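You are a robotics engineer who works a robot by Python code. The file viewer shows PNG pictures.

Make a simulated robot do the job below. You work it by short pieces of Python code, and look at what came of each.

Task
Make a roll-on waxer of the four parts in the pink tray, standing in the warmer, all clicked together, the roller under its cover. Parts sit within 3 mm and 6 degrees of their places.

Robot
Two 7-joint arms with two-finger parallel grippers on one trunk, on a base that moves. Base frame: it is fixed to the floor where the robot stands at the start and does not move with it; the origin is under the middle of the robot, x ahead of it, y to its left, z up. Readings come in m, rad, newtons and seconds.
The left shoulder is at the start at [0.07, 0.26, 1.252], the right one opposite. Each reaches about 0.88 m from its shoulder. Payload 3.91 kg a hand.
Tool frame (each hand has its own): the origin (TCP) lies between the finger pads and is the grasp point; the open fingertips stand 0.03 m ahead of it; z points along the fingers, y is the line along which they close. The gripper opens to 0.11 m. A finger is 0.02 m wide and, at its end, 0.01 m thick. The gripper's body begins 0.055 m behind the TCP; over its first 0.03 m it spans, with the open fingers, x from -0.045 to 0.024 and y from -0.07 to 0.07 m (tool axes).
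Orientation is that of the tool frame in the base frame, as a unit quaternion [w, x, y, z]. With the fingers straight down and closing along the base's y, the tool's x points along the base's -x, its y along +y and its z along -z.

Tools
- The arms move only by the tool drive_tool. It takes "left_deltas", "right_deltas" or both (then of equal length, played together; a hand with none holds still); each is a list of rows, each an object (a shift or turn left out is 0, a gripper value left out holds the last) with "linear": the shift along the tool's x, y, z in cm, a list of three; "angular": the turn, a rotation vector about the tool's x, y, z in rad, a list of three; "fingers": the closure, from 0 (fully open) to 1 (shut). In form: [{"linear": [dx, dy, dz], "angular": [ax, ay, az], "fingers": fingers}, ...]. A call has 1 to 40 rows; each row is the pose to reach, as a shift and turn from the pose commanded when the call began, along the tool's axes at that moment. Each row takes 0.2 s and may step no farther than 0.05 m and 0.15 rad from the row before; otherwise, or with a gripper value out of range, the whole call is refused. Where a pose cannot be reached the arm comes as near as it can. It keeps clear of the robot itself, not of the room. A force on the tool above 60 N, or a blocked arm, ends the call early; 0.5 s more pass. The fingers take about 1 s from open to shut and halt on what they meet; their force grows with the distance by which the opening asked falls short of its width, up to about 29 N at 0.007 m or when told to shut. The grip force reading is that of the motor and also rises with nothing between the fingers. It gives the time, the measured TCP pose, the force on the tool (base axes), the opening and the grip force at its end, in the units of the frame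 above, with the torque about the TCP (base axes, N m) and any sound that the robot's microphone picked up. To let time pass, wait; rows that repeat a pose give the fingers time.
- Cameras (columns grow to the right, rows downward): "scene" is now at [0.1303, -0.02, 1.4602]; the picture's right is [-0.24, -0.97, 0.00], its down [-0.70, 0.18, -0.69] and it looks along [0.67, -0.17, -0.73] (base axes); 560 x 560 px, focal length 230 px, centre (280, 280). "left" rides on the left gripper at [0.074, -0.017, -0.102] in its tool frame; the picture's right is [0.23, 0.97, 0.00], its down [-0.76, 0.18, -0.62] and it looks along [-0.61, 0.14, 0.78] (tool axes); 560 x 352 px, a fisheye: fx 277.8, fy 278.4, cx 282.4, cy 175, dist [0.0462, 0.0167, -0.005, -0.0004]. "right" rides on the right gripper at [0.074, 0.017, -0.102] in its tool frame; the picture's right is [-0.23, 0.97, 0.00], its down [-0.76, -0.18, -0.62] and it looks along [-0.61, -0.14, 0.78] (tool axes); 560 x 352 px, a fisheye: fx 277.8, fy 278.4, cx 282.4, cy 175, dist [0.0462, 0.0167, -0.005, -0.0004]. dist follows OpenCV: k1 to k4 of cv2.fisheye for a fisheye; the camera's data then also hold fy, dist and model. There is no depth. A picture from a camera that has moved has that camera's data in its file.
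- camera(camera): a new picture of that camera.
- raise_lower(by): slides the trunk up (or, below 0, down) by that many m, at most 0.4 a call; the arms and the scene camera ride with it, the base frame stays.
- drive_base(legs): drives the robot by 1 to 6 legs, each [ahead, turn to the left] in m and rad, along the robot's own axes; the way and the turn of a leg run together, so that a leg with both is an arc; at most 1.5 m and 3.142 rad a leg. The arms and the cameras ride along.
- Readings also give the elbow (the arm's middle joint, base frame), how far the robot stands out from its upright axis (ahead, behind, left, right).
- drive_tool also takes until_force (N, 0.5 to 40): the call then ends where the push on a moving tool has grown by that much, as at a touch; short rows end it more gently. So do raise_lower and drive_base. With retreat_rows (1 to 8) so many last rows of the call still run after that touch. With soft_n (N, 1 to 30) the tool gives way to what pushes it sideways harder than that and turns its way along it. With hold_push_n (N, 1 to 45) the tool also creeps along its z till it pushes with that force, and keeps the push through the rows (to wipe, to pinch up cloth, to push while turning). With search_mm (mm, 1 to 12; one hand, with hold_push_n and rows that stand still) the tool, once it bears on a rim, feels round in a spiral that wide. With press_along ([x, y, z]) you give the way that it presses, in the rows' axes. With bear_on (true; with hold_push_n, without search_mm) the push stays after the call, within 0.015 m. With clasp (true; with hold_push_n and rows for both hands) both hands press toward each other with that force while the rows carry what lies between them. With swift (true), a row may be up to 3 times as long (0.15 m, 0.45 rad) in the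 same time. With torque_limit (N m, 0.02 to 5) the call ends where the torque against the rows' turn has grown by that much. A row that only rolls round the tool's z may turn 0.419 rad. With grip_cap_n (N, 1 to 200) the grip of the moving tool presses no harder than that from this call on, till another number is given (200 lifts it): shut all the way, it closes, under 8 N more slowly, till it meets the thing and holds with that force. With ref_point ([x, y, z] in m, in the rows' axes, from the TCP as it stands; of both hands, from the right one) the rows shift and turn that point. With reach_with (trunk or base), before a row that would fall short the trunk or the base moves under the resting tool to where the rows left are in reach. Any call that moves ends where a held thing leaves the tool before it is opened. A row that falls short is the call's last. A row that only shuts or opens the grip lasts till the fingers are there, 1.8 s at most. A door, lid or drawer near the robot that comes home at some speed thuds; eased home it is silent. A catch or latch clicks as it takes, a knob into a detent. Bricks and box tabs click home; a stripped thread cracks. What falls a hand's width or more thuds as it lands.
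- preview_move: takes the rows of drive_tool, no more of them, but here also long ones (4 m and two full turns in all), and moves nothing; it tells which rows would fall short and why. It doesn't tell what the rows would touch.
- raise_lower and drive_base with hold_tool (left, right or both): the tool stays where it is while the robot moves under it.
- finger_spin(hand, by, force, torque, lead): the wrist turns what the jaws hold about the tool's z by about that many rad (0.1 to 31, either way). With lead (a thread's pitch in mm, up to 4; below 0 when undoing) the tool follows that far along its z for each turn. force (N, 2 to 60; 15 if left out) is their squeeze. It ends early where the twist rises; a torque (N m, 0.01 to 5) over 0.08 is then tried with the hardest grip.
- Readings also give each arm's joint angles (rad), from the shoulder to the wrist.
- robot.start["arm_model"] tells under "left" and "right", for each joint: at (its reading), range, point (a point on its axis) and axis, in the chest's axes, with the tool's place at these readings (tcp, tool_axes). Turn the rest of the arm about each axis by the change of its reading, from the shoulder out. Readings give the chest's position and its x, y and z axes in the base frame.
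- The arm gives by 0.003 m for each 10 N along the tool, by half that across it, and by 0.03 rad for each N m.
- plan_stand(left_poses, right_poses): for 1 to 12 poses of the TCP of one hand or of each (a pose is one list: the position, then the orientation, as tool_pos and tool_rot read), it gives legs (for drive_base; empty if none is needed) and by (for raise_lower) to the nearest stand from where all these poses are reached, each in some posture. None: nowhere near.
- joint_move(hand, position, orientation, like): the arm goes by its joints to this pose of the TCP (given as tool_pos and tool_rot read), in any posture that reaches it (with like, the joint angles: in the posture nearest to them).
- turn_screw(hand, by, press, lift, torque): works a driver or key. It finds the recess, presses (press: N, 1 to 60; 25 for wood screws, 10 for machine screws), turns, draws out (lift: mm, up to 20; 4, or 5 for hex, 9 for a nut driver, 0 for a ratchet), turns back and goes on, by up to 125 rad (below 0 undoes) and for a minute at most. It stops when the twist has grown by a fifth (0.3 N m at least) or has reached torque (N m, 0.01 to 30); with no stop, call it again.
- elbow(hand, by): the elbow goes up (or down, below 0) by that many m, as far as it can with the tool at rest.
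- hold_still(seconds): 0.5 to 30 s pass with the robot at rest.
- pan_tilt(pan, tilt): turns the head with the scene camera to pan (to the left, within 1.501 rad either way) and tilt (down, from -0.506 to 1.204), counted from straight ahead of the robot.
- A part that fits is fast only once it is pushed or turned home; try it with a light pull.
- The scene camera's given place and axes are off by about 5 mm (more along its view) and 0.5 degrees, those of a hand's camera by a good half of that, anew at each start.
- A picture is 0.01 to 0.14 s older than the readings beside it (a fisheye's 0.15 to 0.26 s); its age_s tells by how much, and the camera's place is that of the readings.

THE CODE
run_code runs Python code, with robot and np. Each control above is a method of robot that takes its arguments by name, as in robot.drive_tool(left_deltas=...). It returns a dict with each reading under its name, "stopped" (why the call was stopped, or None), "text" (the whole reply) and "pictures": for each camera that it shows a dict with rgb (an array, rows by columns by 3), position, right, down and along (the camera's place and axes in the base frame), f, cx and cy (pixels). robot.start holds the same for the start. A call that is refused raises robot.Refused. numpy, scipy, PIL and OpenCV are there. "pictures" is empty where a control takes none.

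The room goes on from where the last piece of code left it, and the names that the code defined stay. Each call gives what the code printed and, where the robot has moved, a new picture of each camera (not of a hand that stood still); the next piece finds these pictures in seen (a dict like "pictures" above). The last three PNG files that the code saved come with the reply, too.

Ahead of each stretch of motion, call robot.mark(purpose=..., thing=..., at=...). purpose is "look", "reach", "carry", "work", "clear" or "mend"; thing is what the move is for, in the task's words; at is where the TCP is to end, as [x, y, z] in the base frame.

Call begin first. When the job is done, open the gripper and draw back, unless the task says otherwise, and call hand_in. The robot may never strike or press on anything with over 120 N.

Request:
begin()

```text
The code runs in /workdir/runs/start0.
time: 0.0
left_tool_pos: [0.3678, 0.1209, 1.0859]
left_tool_rot: [0.0, -0.001, 1.0, 0.0]
left_force: [-0.8, -0.7, -0.3]
left_ft_torque: [-0.01, 0.02, 0.01]
left_finger_gap: 0.1101
left_grip_force: 0.2
left_joint angles: [2.037, 0.321, -1.737, 2.354, -1.244, 0.302, -2.665]
left_elbow: [0.4036, 0.352, 1.4143]
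right_tool_pos: [0.3488, -0.1677, 1.1504]
right_tool_rot: [0.001, 0.001, 1.0, 0.001]
right_force: [0.5, 0.2, 0.6]
right_ft_torque: [0.0, 0.01, -0.01]
right_finger_gap: 0.1098
right_grip_force: 0.0
right_joint angles: [2.07, 0.487, -1.475, 2.452, -1.417, 0.531, -2.684]
right_elbow: [0.3755, -0.408, 1.4232]
trunk travel left (down, up): [-0.762, 0.178]
robot x, y, heading: [0.0002, 0.002, 0.0]
stands out: [0.48, 0.284, 0.423, 0.479]
chest position: [0.0002, 0.0008, 1.2509]
chest axes: [[1.0, 0.0, -0.0002], [0.0, 1.0, 0.0], [0.0002, 0.0, 1.0]]
head pan, tilt: [-0.244, 0.813]
at 0 s; pictures: scene, right, left
```

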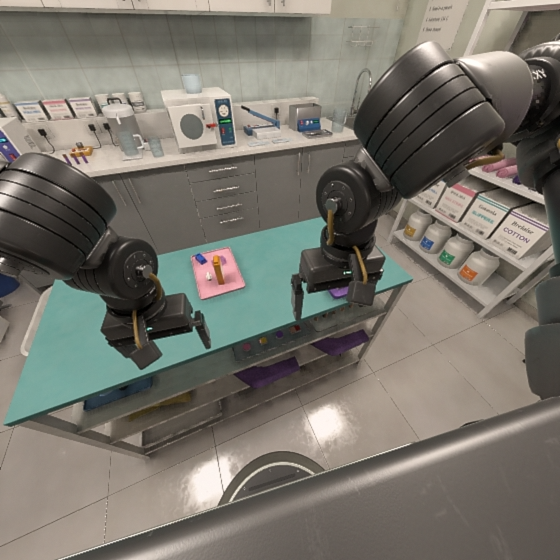

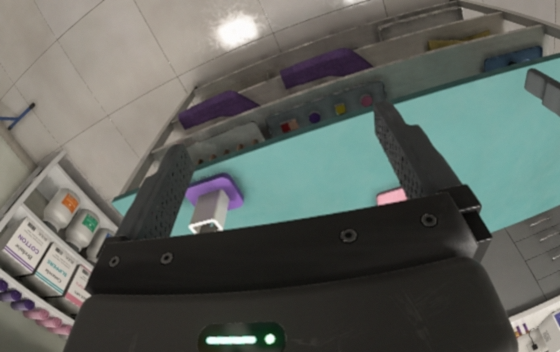

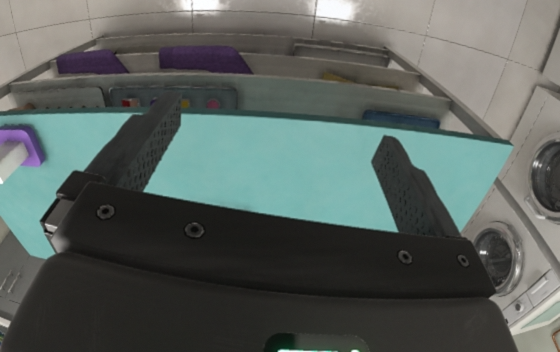

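```python
from PIL import Image
import cv2, os
print(os.getcwd())
S=robot.start
print(S.keys())
for k,p in S['pictures'].items():
    print(k,{a:b for a,b in p.items() if a!='rgb'})
print(S['arm_model'])
def crop(p,box,name,sc=6):
    im=Image.fromarray(np.asarray(p['rgb']).astype(np.uint8)).crop(box)
    im=im.resize((im.width*sc,im.height*sc),Image.BICUBIC); im.save(name)
crop(S['pictures']['scene'],(170,230,270,320),'a.png',10)
crop(S['pictures']['right'],(150,150,280,250),'b.png',7)
```

```text
/workdir/runs/start0
dict_keys(['stopped', 'text', 'time', 'left_tool_pos', 'left_tool_rot', 'left_force', 'left_ft_torque', 'left_finger_gap', 'left_grip_force', 'left_joint angles', 'left_elbow', 'right_tool_pos', 'right_tool_rot', 'right_force', 'right_ft_torque', 'right_finger_gap', 'right_grip_force', 'right_joint angles', 'right_elbow', 'trunk travel left (down, up)', 'robot x, y, heading', 'stands out', 'chest position', 'chest axes', 'head pan, tilt', 'pictures', 'arm_model'])
scene {'position': array([ 0.1303, -0.02  ,  1.4602]), 'right': array([-0.2416, -0.9704,  0.    ]), 'down': array([-0.7049,  0.1755, -0.6872]), 'along': array([ 0.6669, -0.166 , -0.7264]), 'f': 230.0, 'cx': 280.0, 'cy': 280.0, 'age_s': 0.033}
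right {'position': array([ 0.2753, -0.1496,  1.2519]), 'right': array([0.2282, 0.9736, 0.0018]), 'down': array([ 0.7597, -0.1792,  0.6251]), 'along': array([ 0.609 , -0.1413, -0.7805]), 'f': 277.8, 'cx': 282.4, 'cy': 175.0, 'fy': 278.4, 'dist': array([ 0.0462,  0.0167, -0.005 , -0.0004]), 'model': 'fisheye', 'age_s': 0.23}
left {'position': array([0.2944, 0.1031, 1.1894]), 'right': array([-2.269e-01,  9.740e-01, -7.000e-04]), 'down': array([0.7616, 0.1779, 0.6232]), 'along': array([ 0.6071,  0.1409, -0.7821]), 'f': 277.8, 'cx': 282.4, 'cy': 175.0, 'fy': 278.4, 'dist': array([ 0.0462,  0.0167, -0.005 , -0.0004]), 'model': 'fisheye', 'age_s': 0.182}
{'left': {'at': [2.03715, 0.32132, -1.73608, 2.35375, -1.24425, 0.30159, -2.66564], 'range': [[-1.15192, 2.96706], [-0.40143, 2.56563], [-2.56563, 2.56563], [0.03491, 2.51327], [-1.46608, 1.46608], [-2.00713, 2.00713], [-3.00197, 3.00197]], 'point': [[0.0698, 0.1878, 0.0001], [0.0698, 0.2602, 0.0001], [0.166, 0.296, 0.0485], [0.4014, 0.3507, 0.1613], [0.3469, 0.1315, 0.0996], [0.3675, 0.1209, 0.0256], [0.3675, 0.1209, -0.0294]], 'axis': [[0.0, -1.0, 0.0], [-0.4497, 0.0, 0.8932], [-0.8475, -0.3158, -0.4267], [0.3972, 0.1561, -0.9044], [-0.8492, 0.4363, -0.2976], [0.4571, 0.8894, -0.0004], [-0.0004, 0.0007, 1.0]], 'slides': [False, False, False, False, False, False, False], 'tcp': [0.3675, 0.1208, -0.1644], 'tool_axes': [[-1.0, -0.0012, -0.0004], [-0.0012, 1.0, -0.0007], [0.0004, -0.0007, -1.0]]}, 'right': {'at': [2.07083, 0.48747, -1.47411, 2.45184, -1.41721, 0.53006, -2.68397], 'range': [[-1.15192, 2.96706], [-0.40143, 2.56563], [-2.56563, 2.56563], [0.03491, 2.51327], [-1.46608, 1.46608], [-2.00713, 2.00713], [-3.00197, 3.00197]], 'point': [[0.0698, -0.1877, 0.0001], [0.0698, -0.2601, 0.0001], [0.1578, -0.3133, 0.0482], [0.3744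, -0.4101, 0.17], [0.3132, -0.1846, 0.1554], [0.3485, -0.1671, 0.0886], [0.3485, -0.167, 0.0336]], 'axis': [[0.0, -1.0, 0.0], [0.4795, 0.0, -0.8775], [0.7753, -0.4684, 0.4237], [-0.517, -0.0853, 0.8517], [0.7733, 0.3802, 0.5074], [-0.4419, 0.8971, 0.0012], [0.0014, 0.002, -1.0]], 'slides': [False, False, False, False, False, False, False], 'tcp': [0.3487, -0.1667, -0.1014], 'tool_axes': [[-1.0, 0.0, -0.0014], [0.0, 1.0, 0.002], [0.0014, 0.002, -1.0]]}}
at 0 s; pictures: a.png, b.png
```

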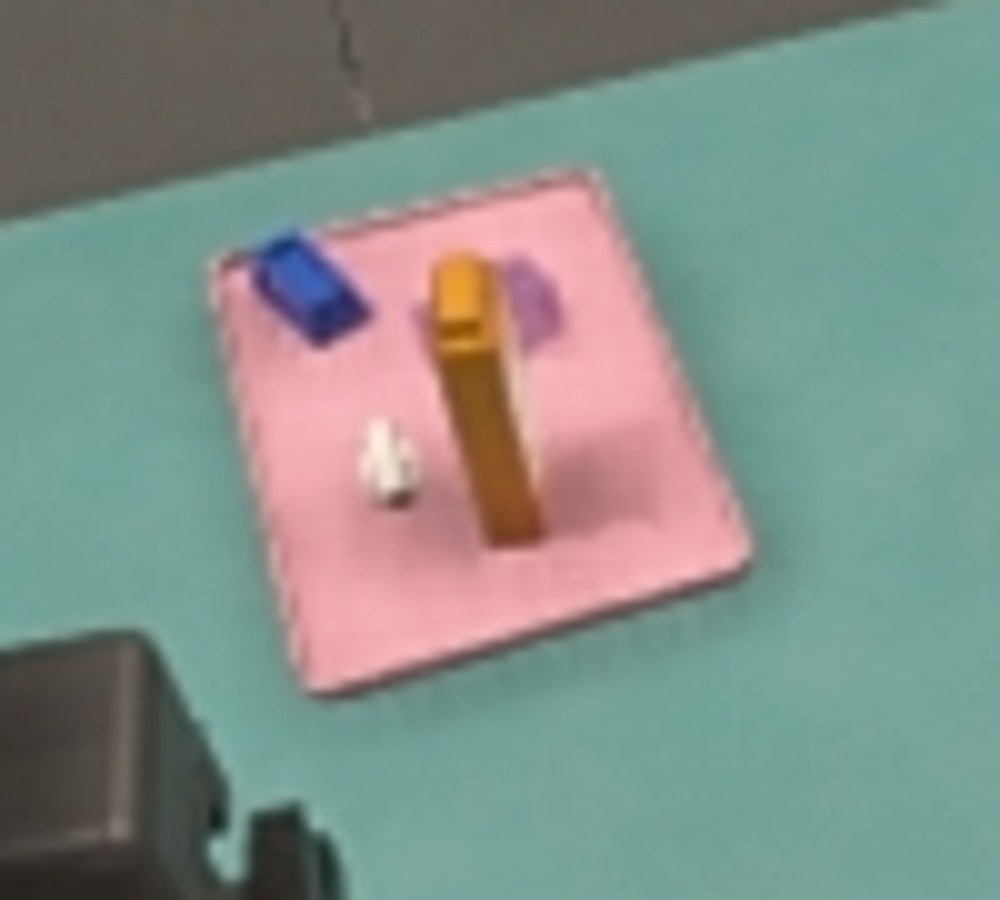

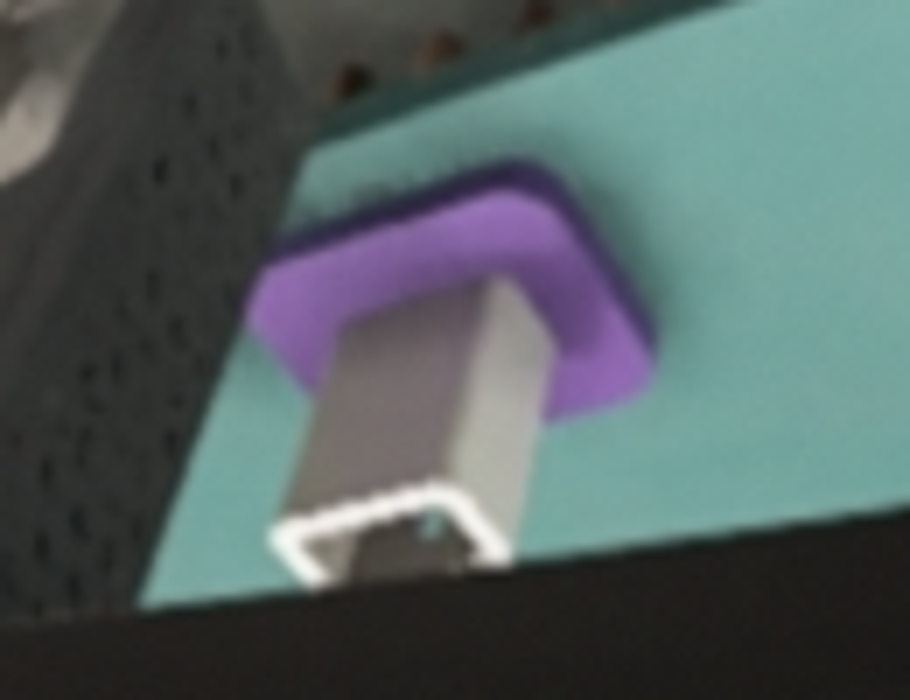

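```python
from scipy.spatial.transform import Rotation as Rot
from PIL import ImageDraw
def ray(p,u,v):
    if p.get('model')=='fisheye':
        K=np.array([[p['f'],0,p['cx']],[0,p['fy'],p['cy']],[0,0,1.]])
        xd=(u-p['cx'])/p['f']; yd=(v-p['cy'])/p['fy']; td=np.hypot(xd,yd); k=p['dist']; t=td
        for i in range(30):
            f=t*(1+k[0]*t**2+k[1]*t**4+k[2]*t**6+k[3]*t**8)-td
            t-=f/(1+3*k[0]*t**2+5*k[1]*t**4+7*k[2]*t**6+9*k[3]*t**8)
        s=np.sin(t)/max(td,1e-9); d=np.array([xd*s,yd*s,np.cos(t)])
    else:
        d=np.array([(u-p['cx'])/p['f'],(v-p['cy'])/p['f'],1.])
    w=d[0]*np.asarray(p['right'])+d[1]*np.asarray(p['down'])+d[2]*np.asarray(p['along'])
    return np.asarray(p['position'],float),w/np.linalg.norm(w)
def proj(p,X):
    X=np.atleast_2d(X)-np.asarray(p['position'])
    c=X@np.array([p['right'],p['down'],p['along']]).T
    if p.get('model')=='fisheye':
        r=np.hypot(c[:,0],c[:,1]); t=np.arctan2(r,c[:,2]); k=p['dist']
        td=t*(1+k[0]*t**2+k[1]*t**4+k[2]*t**6+k[3]*t**8)
        return np.c_[p['cx']+p['f']*td*c[:,0]/np.maximum(r,1e-9),p['cy']+p['fy']*td*c[:,1]/np.maximum(r,1e-9)]
    return np.c_[p['cx']+p['f']*c[:,0]/c[:,2],p['cy']+p['f']*c[:,1]/c[:,2]]
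def onz(p,u,v,z):
    o,d=ray(p,u,v); return o+d*(z-o[2])/d[2]
def tri(obs):
    A=np.zeros((3,3));b=np.zeros(3);R=[]
    for p,u,v in obs:
        o,d=ray(p,u,v);M=np.eye(3)-np.outer(d,d);A+=M;b+=M@o;R.append((o,M))
    X=np.linalg.solve(A,b)
    return X.round(4),[round(float(np.linalg.norm(M@(X-o))),4) for o,M in R]
def crop(p,box,name,sc=6,grid=10,pts=None,lines=None):
    im=Image.fromarray(np.asarray(p['rgb']).astype(np.uint8)).crop(box)
    im=im.resize((im.width*sc,im.height*sc),Image.BICUBIC)
    d=ImageDraw.Draw(im)
    T=lambda u,v:((u+.5-box[0])*sc,(v+.5-box[1])*sc)
    if grid:
        for u in range((box[0]//grid+1)*grid,box[2],grid):
            x=T(u,0)[0]; d.line([(x,0),(x,8)],fill='yellow'); d.text((x+2,8),str(u),fill='yellow')
            for v in range((box[1]//grid+1)*grid,box[3],grid):
                y=T(u,v)[1]; d.ellipse([x-1,y-1,x+1,y+1],fill='yellow')
        for v in range((box[1]//grid+1)*grid,box[3],grid):
            y=T(0,v)[1]; d.line([(0,y),(8,y)],fill='yellow'); d.text((10,y-5),str(v),fill='yellow')
    if pts is not None:
        for u,v in proj(p,pts):
            x,y=T(u,v); d.ellipse([x-2,y-2,x+2,y+2],fill='red')
    if lines is not None:
        for L in lines:
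            d.line([T(u,v) for u,v in proj(p,L)],fill=(0,255,0),width=1)
    if name: im.save(name)
    return im
P0=S['pictures']
crop(P0['scene'],(280,230,420,350),'a.png',7)
crop(P0['left'],(0,100,100,200),'b.png',8)
crop(P0['right'],(100,100,440,260),'c.png',4,20)
```

```text
at 0 s; pictures: a.png, b.png, c.png
```

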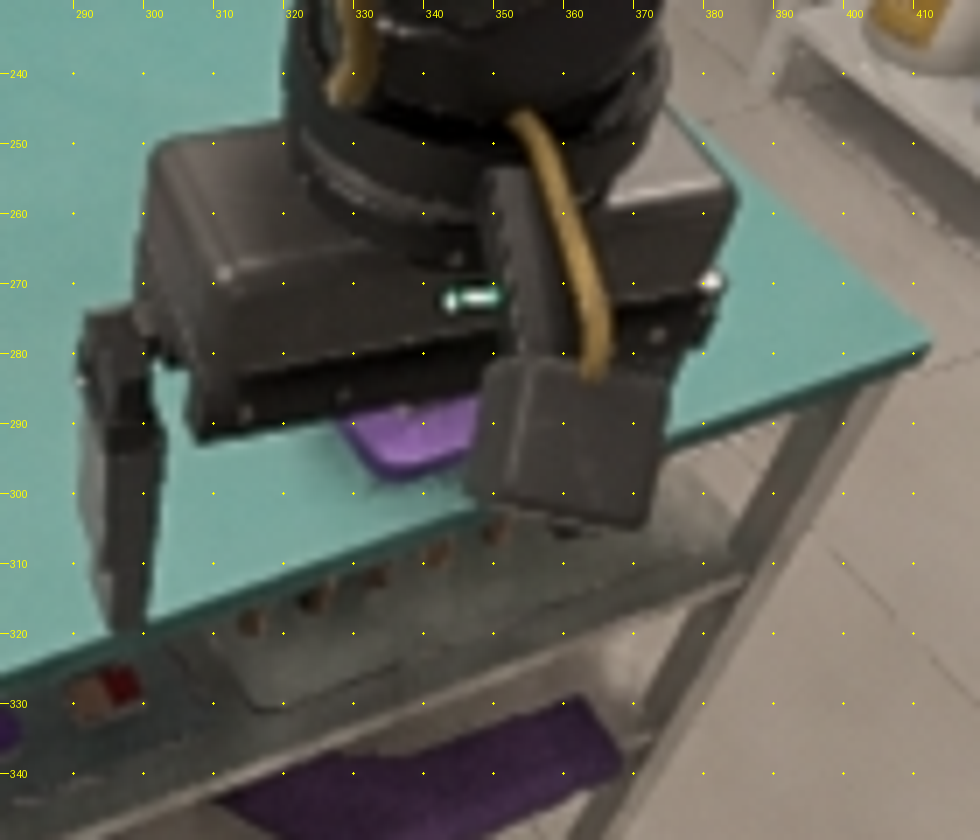

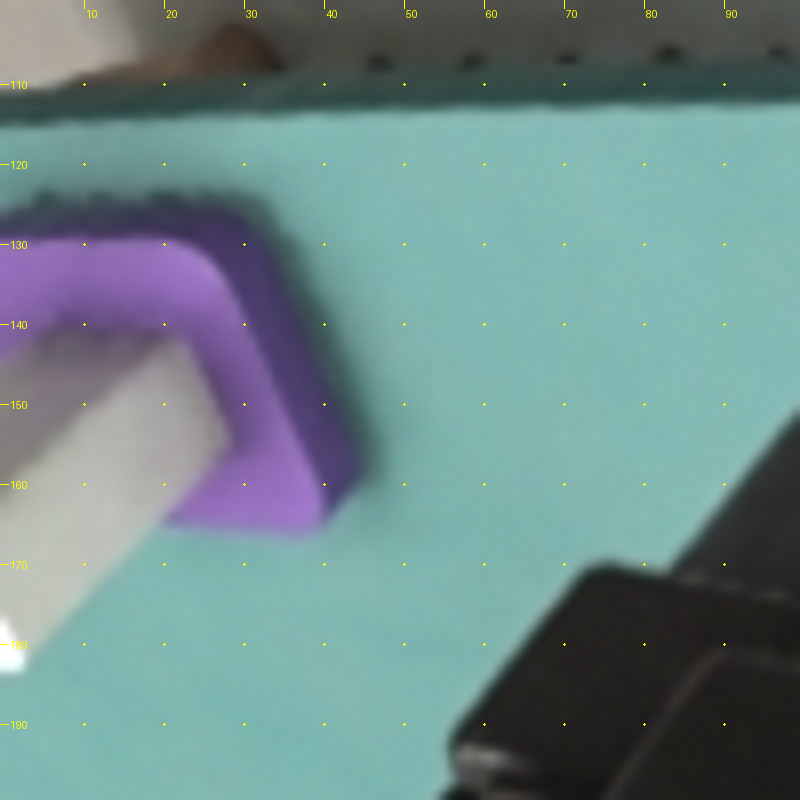

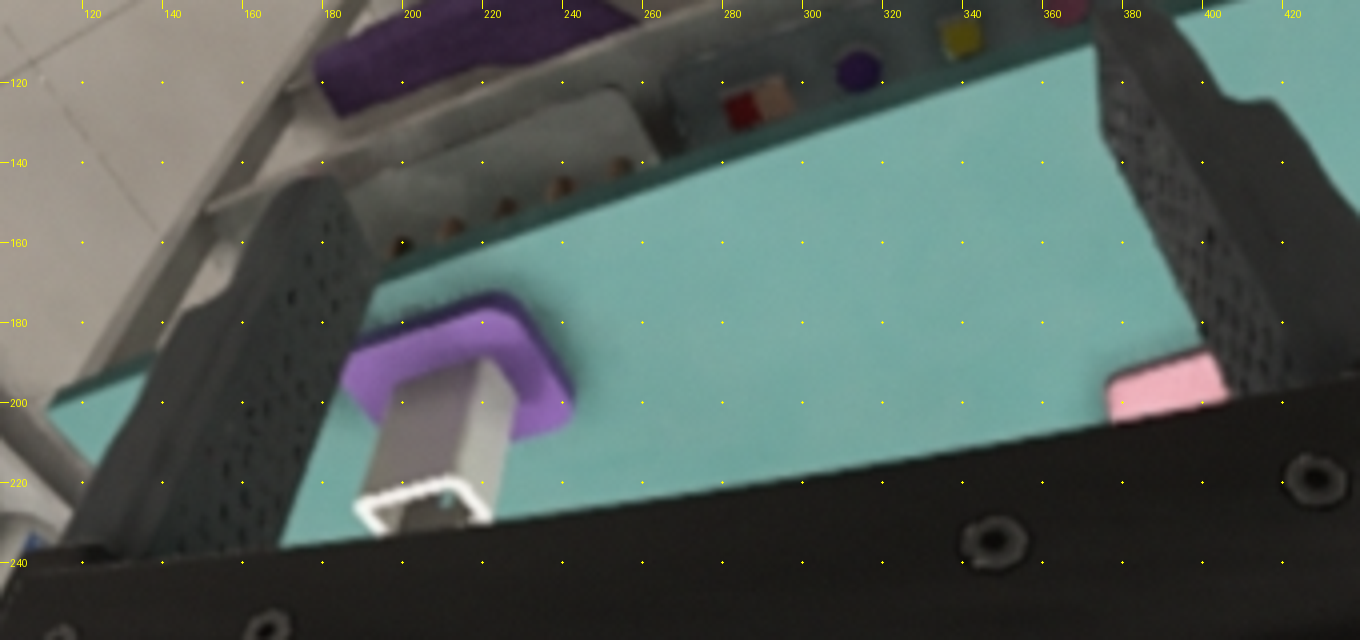

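```python
sc,L,R=P0['scene'],P0['left'],P0['right']
print('table corner R',tri([(sc,412,278.5),(R,111,201.5)]))
print('table corner L',tri([(sc,5,422),(L,513,146)]))
print('sleeve base near-left',tri([(L,21.5,141),(R,220.5,188.5)]))
print('sleeve base far-left',tri([(L,28.5,155.5),(R,229,199)]))
print('sleeve top far-left',tri([(L,3,183),(R,223,229.5)]))
print('tray corner',tri([(sc,244.7,285),(R,376,196)]))
for z in (0.78,0.8,0.82):
    print(z,[onz(sc,u,v,z).round(3) for u,v in [(190.5,256),(229,246.5),(245,285.5),(200.5,298.5)]])
```

```text
table corner R (array([ 0.6186, -0.6863,  0.7946]), [0.0024, 0.0024])
table corner L (array([0.4143, 0.5873, 0.8224]), [0.0045, 0.0045])
sleeve base near-left (array([ 0.614 , -0.361 ,  0.8233]), [0.0009, 0.0009])
sleeve base far-left (array([ 0.648 , -0.3542,  0.823 ]), [0.0001, 0.0001])
sleeve top far-left (array([ 0.6504, -0.355 ,  0.9076]), [0.001, 0.001])
tray corner (array([ 0.7566, -0.0317,  0.7837]), [0.0016, 0.0016])
0.78 [array([0.997, 0.181, 0.78 ]), array([1.024, 0.006, 0.78 ]), array([ 0.759, -0.033,  0.78 ]), array([0.734, 0.14 , 0.78 ])]
0.8 [array([0.972, 0.175, 0.8  ]), array([0.998, 0.005, 0.8  ]), array([ 0.741, -0.033,  0.8  ]), array([0.716, 0.135, 0.8  ])]
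0.82 [array([0.946, 0.169, 0.82 ]), array([0.972, 0.004, 0.82 ]), array([ 0.722, -0.032,  0.82 ]), array([0.698, 0.13 , 0.82 ])]
at 0 s; pictures: none, as the robot has not moved
```

```python
crop(sc,(185,240,255,305),'a.png',14,5)
for n,(u,v,z) in dict(cart_base=(221,284,0.803),head=(200.5,258.5,0.815),roller=(208.5,276,0.81),cover=(219,260,0.815)).items():
    print(n,onz(sc,u,v,z).round(3))
for z in (0.92,0.93,0.94,0.95): print('cart top',z,onz(sc,216.5,264.5,z).round(3))
for z in (0.1,0.2,0.3,0.4): print('base',z,onz(sc,275,451,z).round(3),onz(sc,235,475,z).round(3),onz(sc,320,465,z).round(3))
print('edge',[onz(sc,u,v,0.8).round(3) for u,v in [(5,422),(280,326),(345,303),(412,278.5)]])
def q_down(yaw):
    Rm=Rot.from_euler('z',yaw).as_matrix()@np.diag([-1,1,-1.])
    x,y,z,w=Rot.from_matrix(Rm).as_quat(); return [w,x,y,z]
poses=[[0.79,0.06,0.91]+q_down(0.1),[0.79,0.06,1.05]+q_down(0.1),[0.93,0.135,0.83]+q_down(0.4),[0.92,0.05,0.83]+q_down(0),[0.82,0.11,0.83]+q_down(0),[0.635,-0.385,0.93]+q_down(-1.4),[0.635,-0.385,1.06]+q_down(-1.4)]
print(robot.plan_stand(right_poses=poses))
poses2=poses[:5]+[[0.635,-0.385,0.93]+q_down(1.7),[0.635,-0.385,1.06]+q_down(1.7)]
print(robot.plan_stand(right_poses=poses2))
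print(robot.plan_stand(left_poses=poses))
```

```text
cart_base [0.768 0.057 0.803]
head [0.926 0.129 0.815]
roller [0.817 0.101 0.81 ]
cover [0.897 0.054 0.815]
cart top 0.92 [0.751 0.052 0.92 ]
cart top 0.93 [0.739 0.05  0.93 ]
cart top 0.94 [0.728 0.049 0.94 ]
cart top 0.95 [0.716 0.048 0.95 ]
base 0.1 [ 0.293 -0.036  0.1  ] [0.251 0.159 0.1  ] [ 0.192 -0.226  0.1  ]
base 0.2 [ 0.281 -0.035  0.2  ] [0.242 0.146 0.2  ] [ 0.187 -0.211  0.2  ]
base 0.3 [ 0.269 -0.034  0.3  ] [0.234 0.133 0.3  ] [ 0.183 -0.196  0.3  ]
base 0.4 [ 0.257 -0.032  0.4  ] [0.225 0.12  0.4  ] [ 0.178 -0.18   0.4  ]
edge [array([0.429, 0.613, 0.8  ]), array([ 0.532, -0.12 ,  0.8  ]), array([ 0.569, -0.371,  0.8  ]), array([ 0.618, -0.682,  0.8  ])]
{'stopped': None, 'text': 'legs: [[0.0, 0.464], [0.1677, 0.0], [0.0, 0.583]]\nby: -0.1', 'legs': [[0.0, 0.464], [0.1677, 0.0], [0.0, 0.583]], 'by': -0.1, 'pictures': {}}
{'stopped': None, 'text': 'legs: [[0.0, 0.464], [0.1677, 0.0], [0.0, 0.583]]\nby: -0.1', 'legs': [[0.0, 0.464], [0.1677, 0.0], [0.0, 0.583]], 'by': -0.1, 'pictures': {}}
{'stopped': None, 'text': 'legs: [[0.0, -0.321], [0.2372, 0.0], [0.0, -0.202]]\nby: -0.1', 'legs': [[0.0, -0.321], [0.2372, 0.0], [0.0, -0.202]], 'by': -0.1, 'pictures': {}}
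at 0 s; pictures: scene, a.png
```

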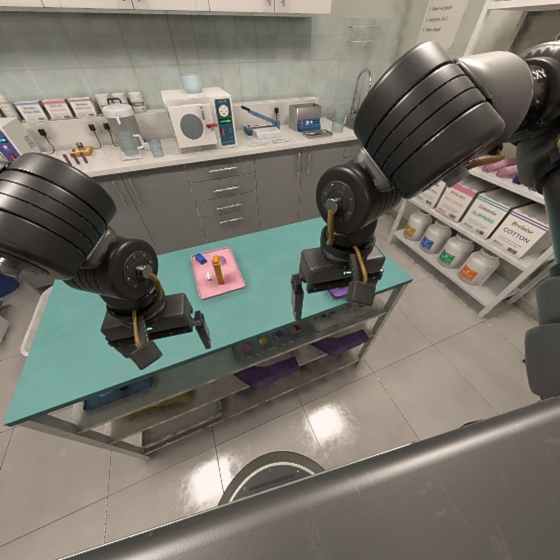

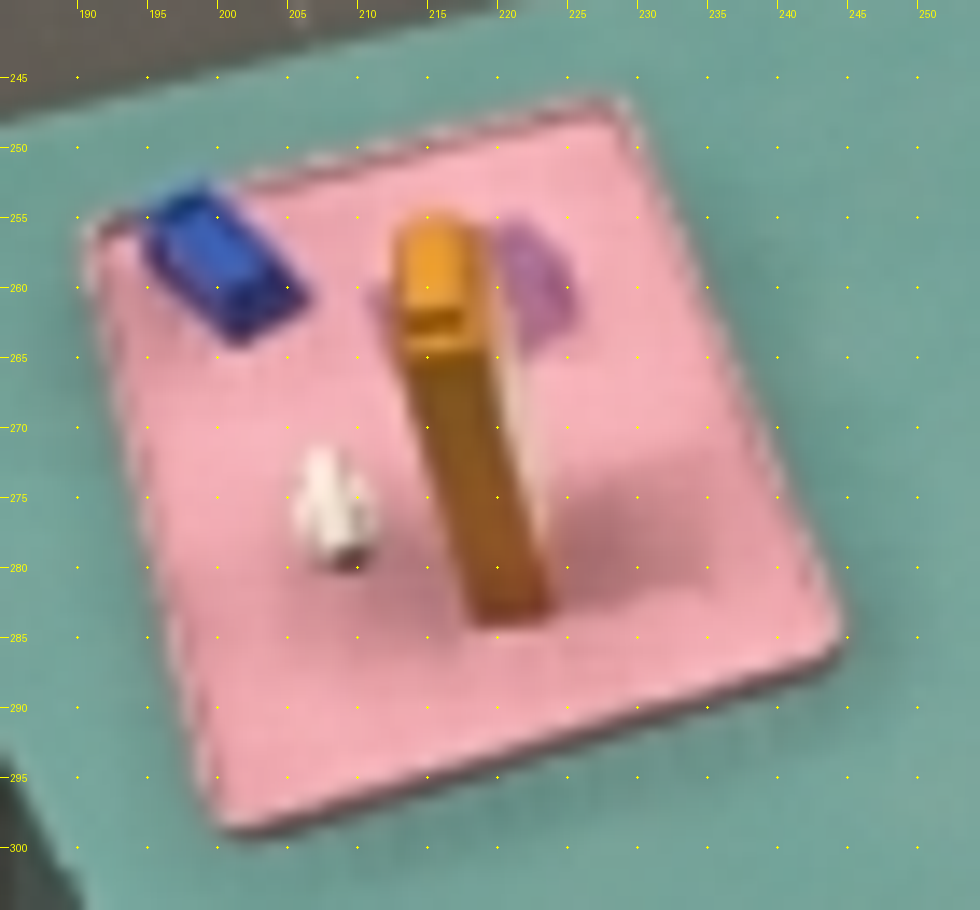

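```python
from scipy.optimize import least_squares
AM=S['arm_model']
def fk(hand,q,full=False):
    m=AM[hand]; Rm=np.eye(3); t=np.zeros(3); pts=[]
    for i in range(7):
        a=np.array(m['axis'][i]);a/=np.linalg.norm(a);p=np.array(m['point'][i])
        pts.append(Rm@p+t)
        Ri=Rot.from_rotvec(a*(q[i]-m['at'][i])).as_matrix()
        t=t+Rm@(p-Ri@p); Rm=Rm@Ri
    P=Rm@np.array(m['tcp'])+t; A=Rm@np.array(m['tool_axes']).T
    return (P,A,pts) if full else (P,A)
Rz=lambda a:Rot.from_euler('z',a).as_matrix()
def Rdown(yaw): return Rz(yaw)@np.diag([-1,1,-1.])
def ik(hand,P,A,stand,q0):
    x,y,h,cz=stand
    Pc=Rz(-h)@(np.array(P)-[x,y,cz]); Ac=Rz(-h)@A
    rg=np.array(AM[hand]['range']); q0=np.clip(q0,rg[:,0]+1e-3,rg[:,1]-1e-3)
    def f(q):
        p,a=fk(hand,q)
        m=np.minimum(q-rg[:,0],rg[:,1]-q)
        return np.r_[(p-Pc)*100,Rot.from_matrix(a@Ac.T).as_rotvec()*30,0.05*(q-q0),0.5*np.maximum(0,0.3-m)]
    r=least_squares(f,q0,bounds=(rg[:,0],rg[:,1]))
    q=r.x;return q,np.linalg.norm(r.fun[:3])*10,np.linalg.norm(r.fun[3:6])/30,np.minimum(q-rg[:,0],rg[:,1]-q).min()
T=[('cart hi',[0.79,0.06,1.03],0.0),('cart',[0.79,0.06,0.91],0.0),('warm hi',[0.635,-0.385,1.05],-1.38),('warm',[0.635,-0.385,0.93],-1.38),('head hi',[0.926,0.129,0.95],0.45),('head',[0.926,0.129,0.835],0.45),('roller',[0.817,0.101,0.835],0.0),('cover',[0.897,0.054,0.84],-1.15)]
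for stand in [(0.21,-0.056,-0.523,1.15),(0.21,-0.056,-0.523,1.25),(0.21,-0.075,-0.7,1.15),(0.21,-0.075,-0.7,1.2)]:
    print(stand); q=np.array(AM['left']['at'])
    for n,P,yaw in T:
        q,e,er,m=ik('left',P,Rdown(yaw),stand,q); print('  ',n,q.round(2),round(e,1),round(er,3),round(m,2))
```

```text
(0.21, -0.056, -0.523, 1.15)
   cart hi [ 2.57  0.76 -2.57  2.13 -1.06  0.43 -3.  ] 16.9 0.055 0.0
   cart [ 2.26  0.79 -2.57  2.13 -0.96  0.14 -3.  ] 12.8 0.047 0.0
   warm hi [ 2.52 -0.4  -2.57  1.45  0.1   0.95 -3.  ] 66.4 0.254 0.0
   warm [ 2.36 -0.4  -2.57  1.62 -0.05  0.61 -3.  ] 67.7 0.379 0.0
   head hi [ 2.25  0.86 -2.57  1.64 -1.09  0.34 -3.  ] 25.5 0.093 0.0
   head [ 1.98  0.84 -2.57  1.55 -0.9   0.24 -3.  ] 19.9 0.081 0.0
   roller [ 2.06  0.82 -2.57  2.07 -0.95 -0.04 -3.  ] 35.2 0.138 0.0
   cover [ 1.81  0.44 -2.45  2.51 -1.47 -0.72 -3.  ] 165.5 0.588 0.0
(0.21, -0.056, -0.523, 1.25)
   cart hi [ 2.31  0.79 -2.57  2.14 -0.98  0.19 -3.  ] 12.7 0.046 0.0
   cart [ 1.98  0.75 -2.57  2.05 -0.85 -0.05 -3.  ] 17.1 0.069 0.0
   warm hi [ 2.39 -0.4  -2.57  1.6  -0.02  0.67 -3.  ] 67.2 0.359 0.0
   warm [ 2.16 -0.4  -2.57  1.68 -0.21  0.35 -3.  ] 74.6 0.467 0.0
   head hi [ 2.01  0.85 -2.57  1.57 -0.93  0.25 -3.  ] 20.4 0.082 0.0
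   head [ 1.72  0.78 -2.57  1.39 -0.71  0.21 -3.  ] 17.1 0.08 0.0
   roller [ 1.78  0.74 -2.57  1.92 -0.81 -0.17 -3.  ] 39.9 0.172 0.0
   cover [ 1.6   0.39 -2.52  2.34 -1.47 -0.89 -3.  ] 168.6 0.61 0.0
(0.21, -0.075, -0.7, 1.15)
   cart hi [ 2.78  1.13 -2.57  2.3  -1.43  0.39 -3.  ] 21.5 0.064 0.0
   cart [ 2.42  1.2  -2.57  2.3  -1.28  0.06 -3.  ] 17.9 0.061 0.0
   warm hi [ 2.61 -0.3  -2.57  1.77 -0.1   0.73 -3.  ] 76.5 0.256 0.0
   warm [ 2.4  -0.39 -2.57  1.86 -0.25  0.4  -3.  ] 75.5 0.286 0.0
   head hi [ 2.47  1.23 -2.57  1.8  -1.41  0.15 -3.  ] 39.8 0.135 0.0
   head [ 2.12  1.2  -2.57  1.72 -1.11  0.05 -3.  ] 35.7 0.136 0.0
   roller [ 2.17  1.21 -2.57  2.23 -1.21 -0.16 -3.  ] 43.2 0.158 0.0
   cover [ 1.78  0.64 -2.57  2.51 -1.47 -0.77 -3.  ] 144.0 0.582 0.0
(0.21, -0.075, -0.7, 1.2)
   cart hi [ 2.56  1.22 -2.43  2.31 -1.47  0.25 -3.  ] 18.1 0.056 0.0
   cart [ 2.24  1.17 -2.57  2.26 -1.18 -0.07 -3.  ] 20.4 0.074 0.0
   warm hi [ 2.53 -0.34 -2.57  1.82 -0.16  0.59 -3.  ] 75.7 0.269 0.0
   warm [ 2.28 -0.4  -2.57  1.87 -0.33  0.27 -3.  ] 76.1 0.302 0.0
   head hi [ 2.33  1.23 -2.57  1.78 -1.29  0.1  -3.  ] 37.7 0.133 0.0
   head [ 1.95  1.16 -2.57  1.65 -0.96  0.04 -3.  ] 33.7 0.138 0.0
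   roller [ 1.99  1.15 -2.57  2.16 -1.08 -0.25 -3.  ] 46.0 0.178 0.0
   cover [ 1.7   0.65 -2.57  2.51 -1.47 -0.85 -3.  ] 156.8 0.544 0.0
at 0 s; pictures: none, as the robot has not moved
```

```python
pi=np.pi
T=[('cart hi',[0.79,0.06,1.03],pi),('cart',[0.79,0.06,0.91],pi),('warm hi',[0.635,-0.385,1.05],1.76),('warm',[0.635,-0.385,0.93],1.76),('head hi',[0.926,0.129,0.95],3.6),('head',[0.926,0.129,0.835],3.6),('roller',[0.817,0.101,0.835],pi),('cover',[0.897,0.054,0.84],2.0)]
for stand in [(0.2,-0.054,-0.523,1.15),(0.2,-0.054,-0.523,1.2),(0.2,-0.073,-0.7,1.15),(0.2,-0.073,-0.7,1.2)]:
    print(stand); q=np.array(AM['left']['at']);q[6]=-0.5
    for n,P,yaw in T:
        q,e,er,m=ik('left',P,Rdown(yaw),stand,q); el=Rz(stand[2])@fk('left',q,True)[2][3]+[stand[0],stand[1],stand[3]]
        print('  ',n,q.round(2),round(e,1),round(er,3),round(m,2),el.round(2))
    f=lambda X:Rz(stand[2])@(np.array(X)-[0,0,1.251])+[stand[0],stand[1],stand[3]]
    pr=dict(R); pr['position']=f(R['position'])
    for k in ('right','down','along'): pr[k]=Rz(stand[2])@R[k]
    print('  right tcp',f(S['right_tool_pos']).round(3),'warmer in right cam',proj(pr,[[0.635,-0.385,0.91],[0.635,-0.385,0.97]]).round())
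```

```text
(0.2, -0.054, -0.523, 1.15)
   cart hi [ 2.43  0.86 -2.35  2.01 -1.28  0.44 -0.05] 0.0 0.0 0.18 [0.69 0.28 1.34]
   cart [ 2.1   0.92 -2.28  2.03 -1.19  0.16 -0.03] 0.0 0.0 0.28 [0.73 0.27 1.26]
   warm hi [ 2.16 -0.3  -2.09  1.13 -1.17  0.81 -0.99] 0.0 0.0 0.1 [ 0.58 -0.13  1.33]
   warm [ 1.89 -0.27 -2.03  1.16 -1.18  0.5  -0.97] 0.0 0.0 0.13 [ 0.62 -0.15  1.25]
   head hi [ 2.1   0.89 -2.35  1.39 -1.29  0.38 -0.16] 0.0 0.0 0.18 [0.73 0.26 1.26]
   head [ 1.82  0.91 -2.27  1.36 -1.11  0.25 -0.14] 0.0 0.0 0.3 [0.75 0.26 1.19]
   roller [ 1.89  1.01 -2.27  1.88 -1.12  0.04 -0.23] 0.0 0.0 0.3 [0.73 0.3  1.2 ]
   cover [ 1.84  0.8  -2.27  1.49 -1.08  0.22 -1.51] 0.0 0.0 0.3 [0.76 0.22 1.21]
  right tcp [ 0.418 -0.374  1.049] warmer in right cam [[391. 205.]
 [405. 242.]]
(0.2, -0.054, -0.523, 1.2)
   cart hi [ 2.3   0.89 -2.32  2.03 -1.25  0.32 -0.02] 0.0 0.0 0.22 [0.71 0.28 1.35]
   cart [ 1.96  0.92 -2.27  1.99 -1.13  0.06 -0.05] 0.0 0.0 0.3 [0.74 0.27 1.27]
   warm hi [ 2.05 -0.28 -2.05  1.16 -1.17  0.67 -0.97] 0.0 0.0 0.12 [ 0.6  -0.14  1.35]
   warm [ 1.78 -0.27 -2.02  1.13 -1.18  0.39 -0.99] 0.0 0.0 0.13 [ 0.63 -0.15  1.26]
   head hi [ 1.98  0.91 -2.3   1.39 -1.22  0.31 -0.14] 0.0 0.0 0.25 [0.74 0.26 1.28]
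   head [ 1.7   0.89 -2.27  1.3  -1.01  0.23 -0.14] 0.0 0.0 0.3 [0.75 0.25 1.21]
   roller [ 1.76  0.99 -2.27  1.81 -1.03 -0.02 -0.27] 0.0 0.0 0.3 [0.74 0.29 1.22]
   cover [ 1.72  0.78 -2.27  1.44 -1.    0.18 -1.52] 0.0 0.0 0.3 [0.76 0.21 1.22]
  right tcp [ 0.418 -0.374  1.099] warmer in right cam [[380. 180.]
 [393. 210.]]
(0.2, -0.073, -0.7, 1.15)
   cart hi [ 2.75  1.14 -2.57  2.16 -1.47  0.41 -0.06] 5.0 0.001 0.0 [0.71 0.28 1.3 ]
   cart [ 2.29  1.29 -2.37  2.17 -1.39  0.1  -0.06] 0.0 0.0 0.07 [0.73 0.29 1.22]
   warm hi [ 2.21  0.02 -2.07  1.52 -1.12  0.66 -0.76] 0.0 0.0 0.35 [ 0.65 -0.14  1.36]
   warm [ 1.99  0.01 -2.13  1.57 -1.02  0.42 -0.69] 0.0 0.0 0.41 [ 0.68 -0.16  1.29]
   head hi [ 2.34  1.24 -2.43  1.51 -1.47  0.23 -0.23] 0.0 0.0 0.0 [0.74 0.27 1.23]
   head [ 1.93  1.27 -2.29  1.49 -1.21  0.13 -0.21] 0.0 0.0 0.25 [0.75 0.27 1.18]
   roller [ 2.02  1.4  -2.3   1.99 -1.28 -0.05 -0.31] 0.0 0.0 0.19 [0.73 0.31 1.17]
   cover [ 1.93  1.16 -2.28  1.65 -1.18  0.11 -1.55] 0.0 0.0 0.28 [0.77 0.23 1.19]
  right tcp [ 0.359 -0.426  1.049] warmer in right cam [[468. 184.]
 [491. 217.]]
(0.2, -0.073, -0.7, 1.2)
   cart hi [ 2.59  1.23 -2.49  2.18 -1.47  0.28 -0.05] 0.0 0.0 0.0 [0.72 0.29 1.31]
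   cart [ 2.09  1.3  -2.32  2.13 -1.29 -0.02 -0.09] 0.0 0.0 0.18 [0.74 0.28 1.24]
   warm hi [ 2.09  0.03 -2.04  1.55 -1.13  0.53 -0.74] 0.0 0.0 0.33 [ 0.67 -0.15  1.38]
   warm [ 1.87  0.01 -2.12  1.54 -1.03  0.32 -0.72] 0.0 0.0 0.41 [ 0.69 -0.17  1.3 ]
   head hi [ 2.16  1.27 -2.35  1.52 -1.37  0.18 -0.22] 0.0 0.0 0.09 [0.74 0.27 1.26]
   head [ 1.77  1.24 -2.27  1.44 -1.07  0.12 -0.2 ] 0.0 0.0 0.3 [0.76 0.26 1.21]
   roller [ 1.81  1.36 -2.27  1.93 -1.12 -0.11 -0.35] 0.0 0.0 0.3 [0.74 0.29 1.21]
   cover [ 1.78  1.14 -2.27  1.6  -1.06  0.07 -1.56] 0.0 0.0 0.3 [0.77 0.22 1.22]
  right tcp [ 0.359 -0.426  1.099] warmer in right cam [[452. 161.]
 [472. 189.]]
at 0 s; pictures: none, as the robot has not moved
```

```python
robot.mark(purpose='reach',thing='the parts in the pink tray',at=[0.57,-0.17,1.036])
r=robot.drive_base(legs=[[0.21,-0.6]]); print(r['text'])
if not r['stopped']:
    r=robot.raise_lower(by=-0.05); print(r['stopped'])
    robot.mark(purpose='look',thing='the pink tray and the warmer',at=list(r['left_tool_pos']))
    r=robot.pan_tilt(pan=0.45,tilt=0.8); print(r['text'])
```

```text
time: 2.7
left_tool_pos: [0.565, -0.1722, 1.0873]
left_tool_rot: [0.001, 0.298, 0.955, 0.0]
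left_force: [-0.2, 0.6, -0.8]
left_ft_torque: [-0.02, 0.03, 0.0]
left_finger_gap: 0.1101
left_grip_force: 0.1
left_joint angles: [2.037, 0.321, -1.735, 2.354, -1.244, 0.302, -2.665]
left_elbow: [0.7219, -0.0044, 1.4099]
right_tool_pos: [0.3851, -0.3965, 1.1493]
right_tool_rot: [0.001, 0.299, 0.954, 0.0]
right_force: [-0.1, 0.3, 0.6]
right_ft_torque: [0.01, -0.04, -0.01]
right_finger_gap: 0.1098
right_grip_force: 0.1
right_joint angles: [2.07, 0.487, -1.473, 2.45, -1.417, 0.529, -2.684]
right_elbow: [0.2662, -0.6109, 1.4213]
trunk travel left (down, up): [-0.762, 0.178]
robot x, y, heading: [0.1914, -0.0607, -0.61]
stands out: [0.479, 0.284, 0.424, 0.478]
chest position: [0.195, -0.0602, 1.2513]
chest axes: [[0.82, -0.5723, 0.0004], [0.5723, 0.82, -0.0002], [-0.0002, 0.0004, 1.0]]
head pan, tilt: [-0.244, 0.813]
None
time: 5.5
left_tool_pos: [0.5654, -0.1724, 1.0371]
left_tool_rot: [0.001, 0.298, 0.955, 0.0]
left_force: [0.2, -0.4, -0.5]
left_ft_torque: [-0.01, -0.04, -0.01]
left_finger_gap: 0.1101
left_grip_force: 0.1
left_joint angles: [2.035, 0.321, -1.737, 2.354, -1.244, 0.3, -2.665]
left_elbow: [0.725, -0.002, 1.3618]
right_tool_pos: [0.3871, -0.3971, 1.1005]
right_tool_rot: [0.001, 0.299, 0.954, 0.0]
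right_force: [-0.5, 0.1, 0.3]
right_ft_torque: [0.01, 0.03, 0.01]
right_finger_gap: 0.1098
right_grip_force: 0.1
right_joint angles: [2.068, 0.487, -1.475, 2.452, -1.417, 0.527, -2.684]
right_elbow: [0.2674, -0.6157, 1.3708]
trunk travel left (down, up): [-0.712, 0.228]
robot x, y, heading: [0.1914, -0.0607, -0.61]
stands out: [0.48, 0.284, 0.423, 0.478]
chest position: [0.1956, -0.0609, 1.2026]
chest axes: [[0.82, -0.5724, -0.0002], [0.5724, 0.82, 0.0], [0.0001, -0.0001, 1.0]]
head pan, tilt: [0.45, 0.801]
at 5 s; pictures: scene, right, left
```

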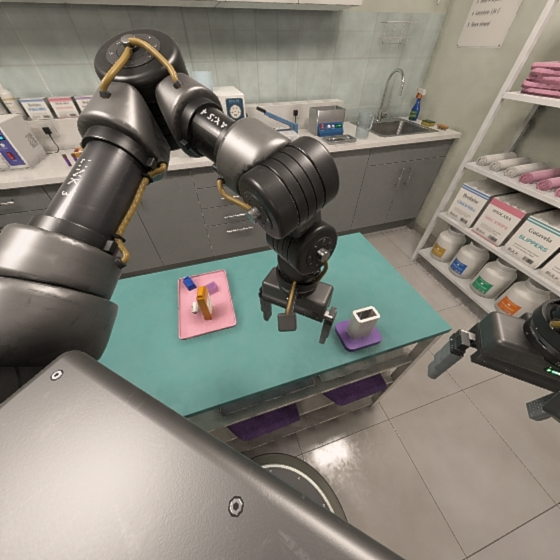

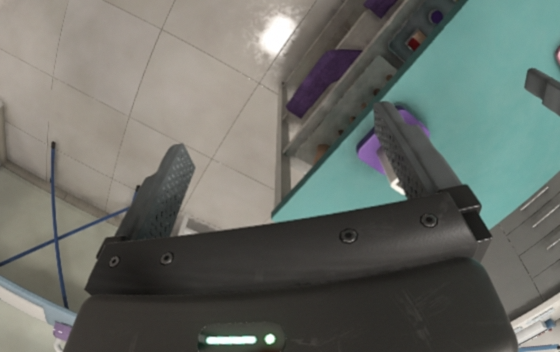

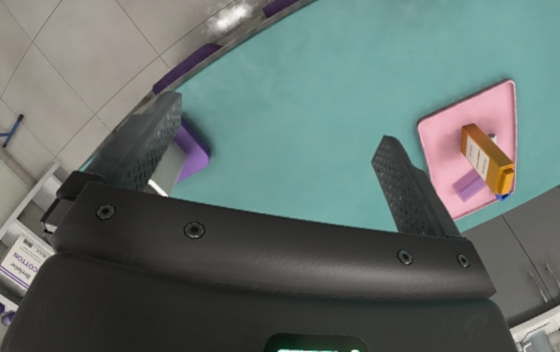

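```python
P1=dict(seen); last=r
crop(P1['scene'],(170,262,245,345),'a.png',12,5)
crop(P1['scene'],(325,295,395,360),'b.png',14,5)
crop(P1['left'],(430,105,530,215),'c.png',9,10)
```

```text
at 5 s; pictures: a.png, b.png, c.png
```

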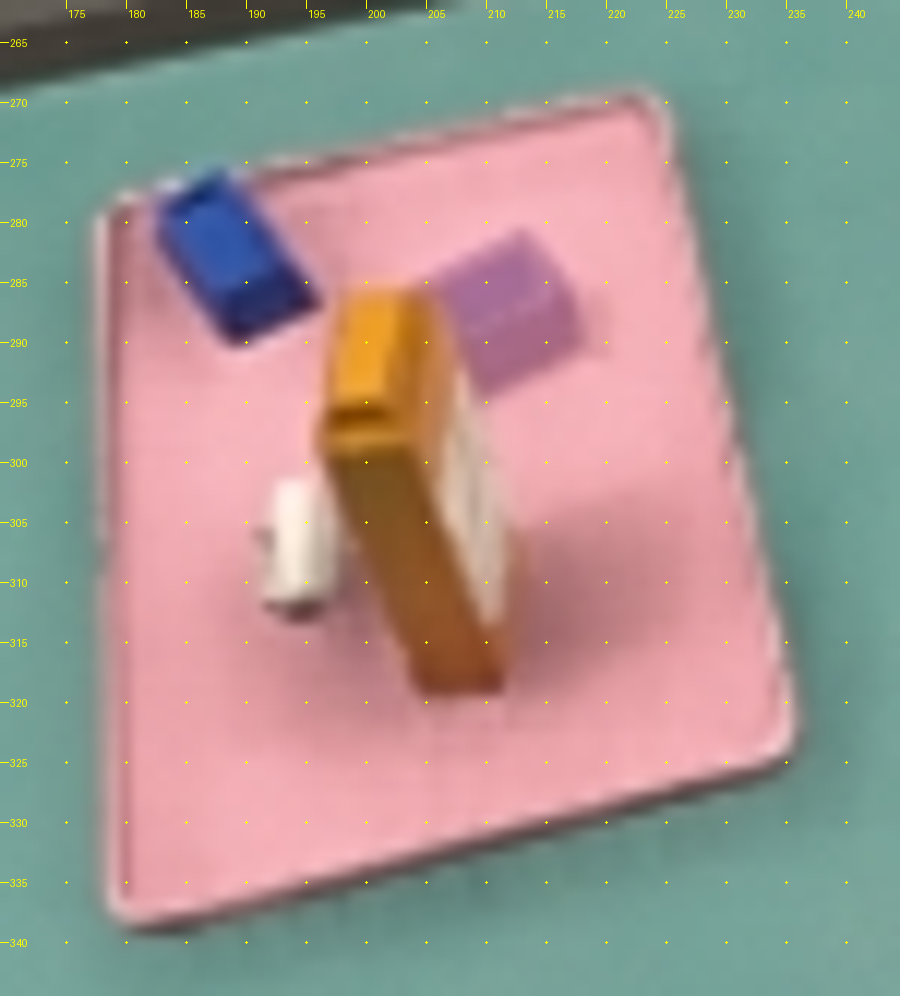

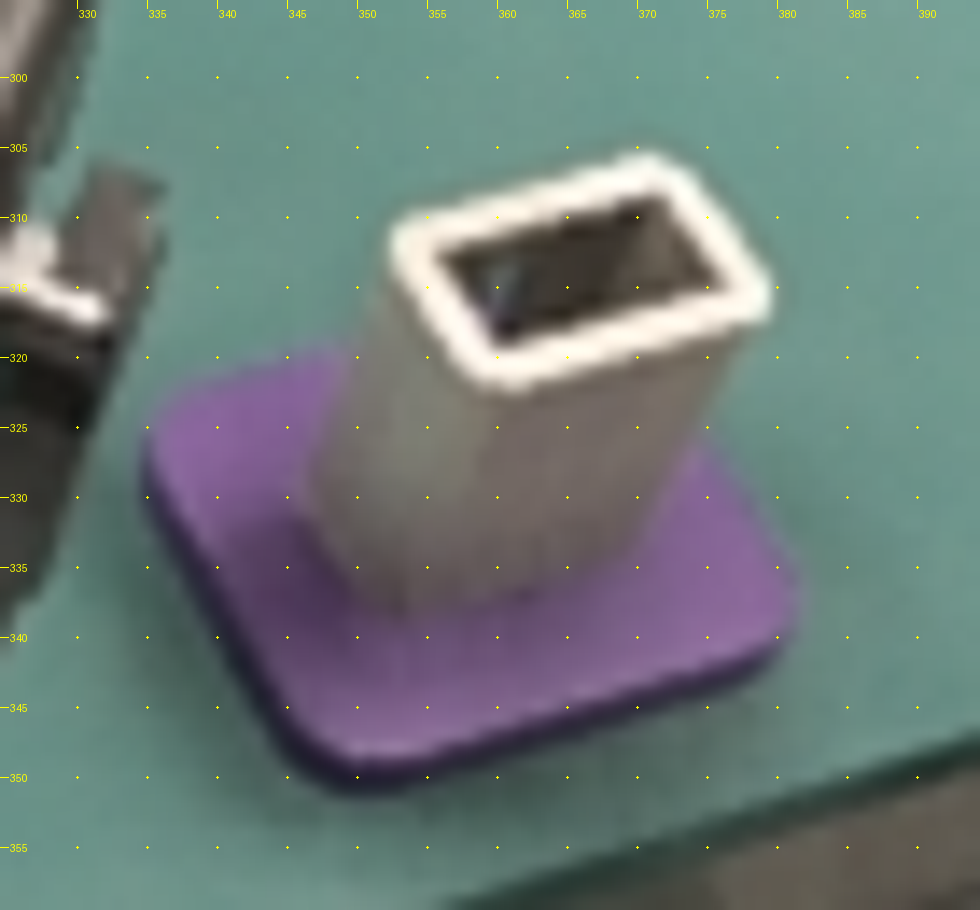

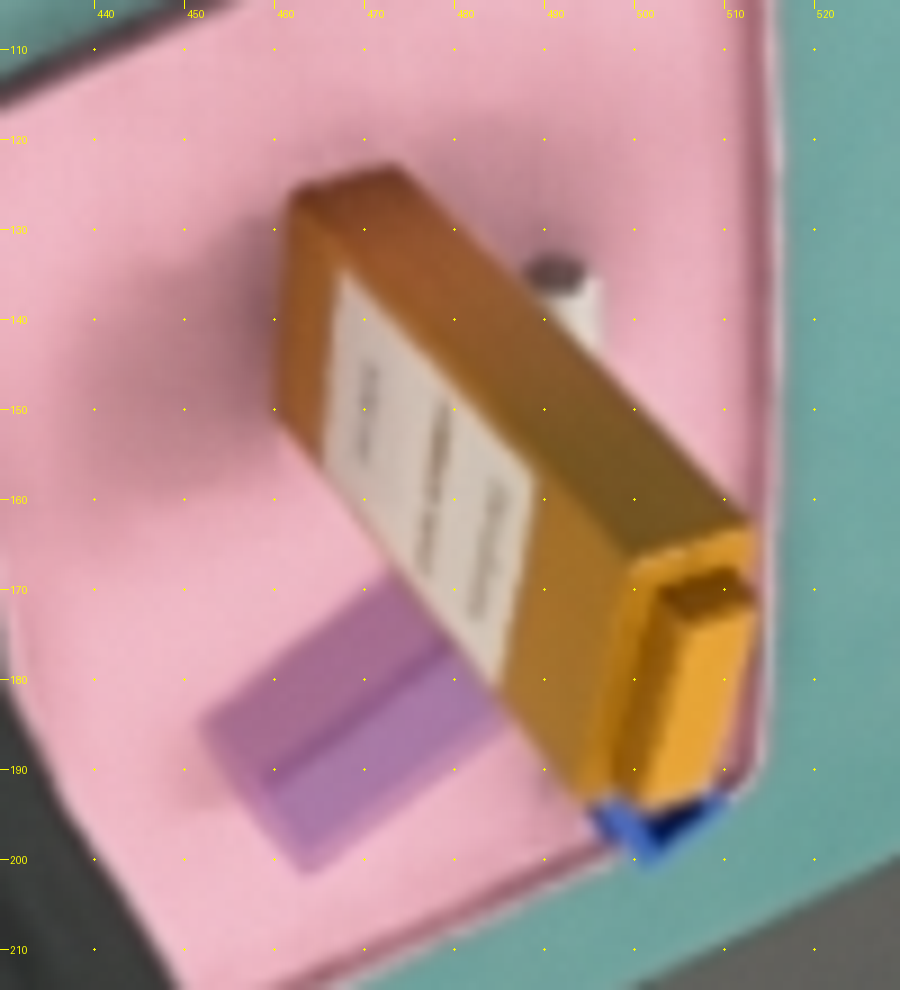

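```python
s1,l1=P1['scene'],P1['left']
print('base NR',tri([(s1,211.3,319.2),(l1,461.7,125.5)]))
print('base NL',tri([(s1,204,319.5),(l1,473.7,122.6)]))
print('sh NR',tri([(s1,203.7,298.5),(l1,499.8,167)]))
print('sh NL',tri([(s1,195.8,298.8),(l1,513,162.5)]))
print('neck NR',tri([(s1,202,295.2),(l1,505.3,173.8)]))
print('neck NL',tri([(s1,196.7,295.4),(l1,513.7,171.3)]))
print('neck FR',tri([(s1,203,285.6),(l1,500.5,194.5)]))
print('cover base NR',tri([(s1,218.3,290.2),(l1,451.5,184.7)]))
print('cover top FR',tri([(s1,213.2,280.5),(l1,463.7,201.8)]))
print('tray NL',tri([(s1,179,338),(l1,513,80)]))
for z in (0.803,0.806):
    print([onz(l1,u,v,z).round(4) for u,v in [(461.7,125.5),(473.7,122.6),(460,151)]])
print('warmer top FL',tri([(s1,351.8,310.3),(L,3,183),(R,223,229.5)]))
print('warmer top NL',tri([(s1,359,322.7),(R,213.5,218)]))
print('warmer top NR',tri([(s1,380.5,316.5),(R,187.5,225.5)]))
for z in (0.908,):
    o=np.array([onz(s1,u,v,z) for u,v in [(351.8,310.3),(359,322.7),(380.5,316.5),(372,305)]]);print(o.round(4),o.mean(0))
    o=np.array([onz(s1,u,v,z) for u,v in [(355.3,312.3),(359.7,319.5),(376.5,315),(371.7,308.2)]]);print(o.round(4),o.mean(0))
```

```text
base NR (array([0.759 , 0.0458, 0.805 ]), [0.0036, 0.0036])
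base NL (array([0.7622, 0.0688, 0.8036]), [0.0039, 0.0039])
sh NR (array([0.7592, 0.0458, 0.9082]), [0.0027, 0.0027])
sh NL (array([0.7614, 0.0679, 0.9075]), [0.0033, 0.0033])
neck NR (array([0.7635, 0.0485, 0.9182]), [0.0026, 0.0026])
neck NL (array([0.7665, 0.0636, 0.9165]), [0.0027, 0.0027])
neck FR (array([0.8038, 0.0493, 0.9155]), [0.0023, 0.0023])
cover base NR (array([0.8848, 0.0297, 0.7999]), [0.0034, 0.0034])
cover top FR (array([0.91  , 0.0433, 0.8262]), [0.0033, 0.0033])
tray NL (array([0.6997, 0.1318, 0.816 ]), [0.0034, 0.0034])
[array([0.7561, 0.0462, 0.803 ]), array([0.7577, 0.0681, 0.803 ]), array([0.8051, 0.0435, 0.803 ])]
[array([0.7538, 0.0445, 0.806 ]), array([0.7554, 0.0662, 0.806 ]), array([0.8024, 0.0418, 0.806 ])]
warmer top FL (array([ 0.6541, -0.3557,  0.9065]), [0.0042, 0.002, 0.0028])
warmer top NL (array([ 0.6208, -0.3625,  0.9007]), [0.0017, 0.0017])
warmer top NR (array([ 0.6294, -0.4247,  0.9025]), [0.0005, 0.0005])
[[ 0.6573 -0.3533  0.908 ]
 [ 0.6167 -0.3569  0.908 ]
 [ 0.6261 -0.4207  0.908 ]
 [ 0.6658 -0.4151  0.908 ]] [ 0.64145309 -0.38650266  0.908     ]
[[ 0.6495 -0.3601  0.908 ]
 [ 0.6257 -0.3626  0.908 ]
 [ 0.6323 -0.4124  0.908 ]
 [ 0.6555 -0.4095  0.908 ]] [ 0.6407641  -0.38616504  0.908     ]
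at 5 s; pictures: none, as the robot has not moved
```

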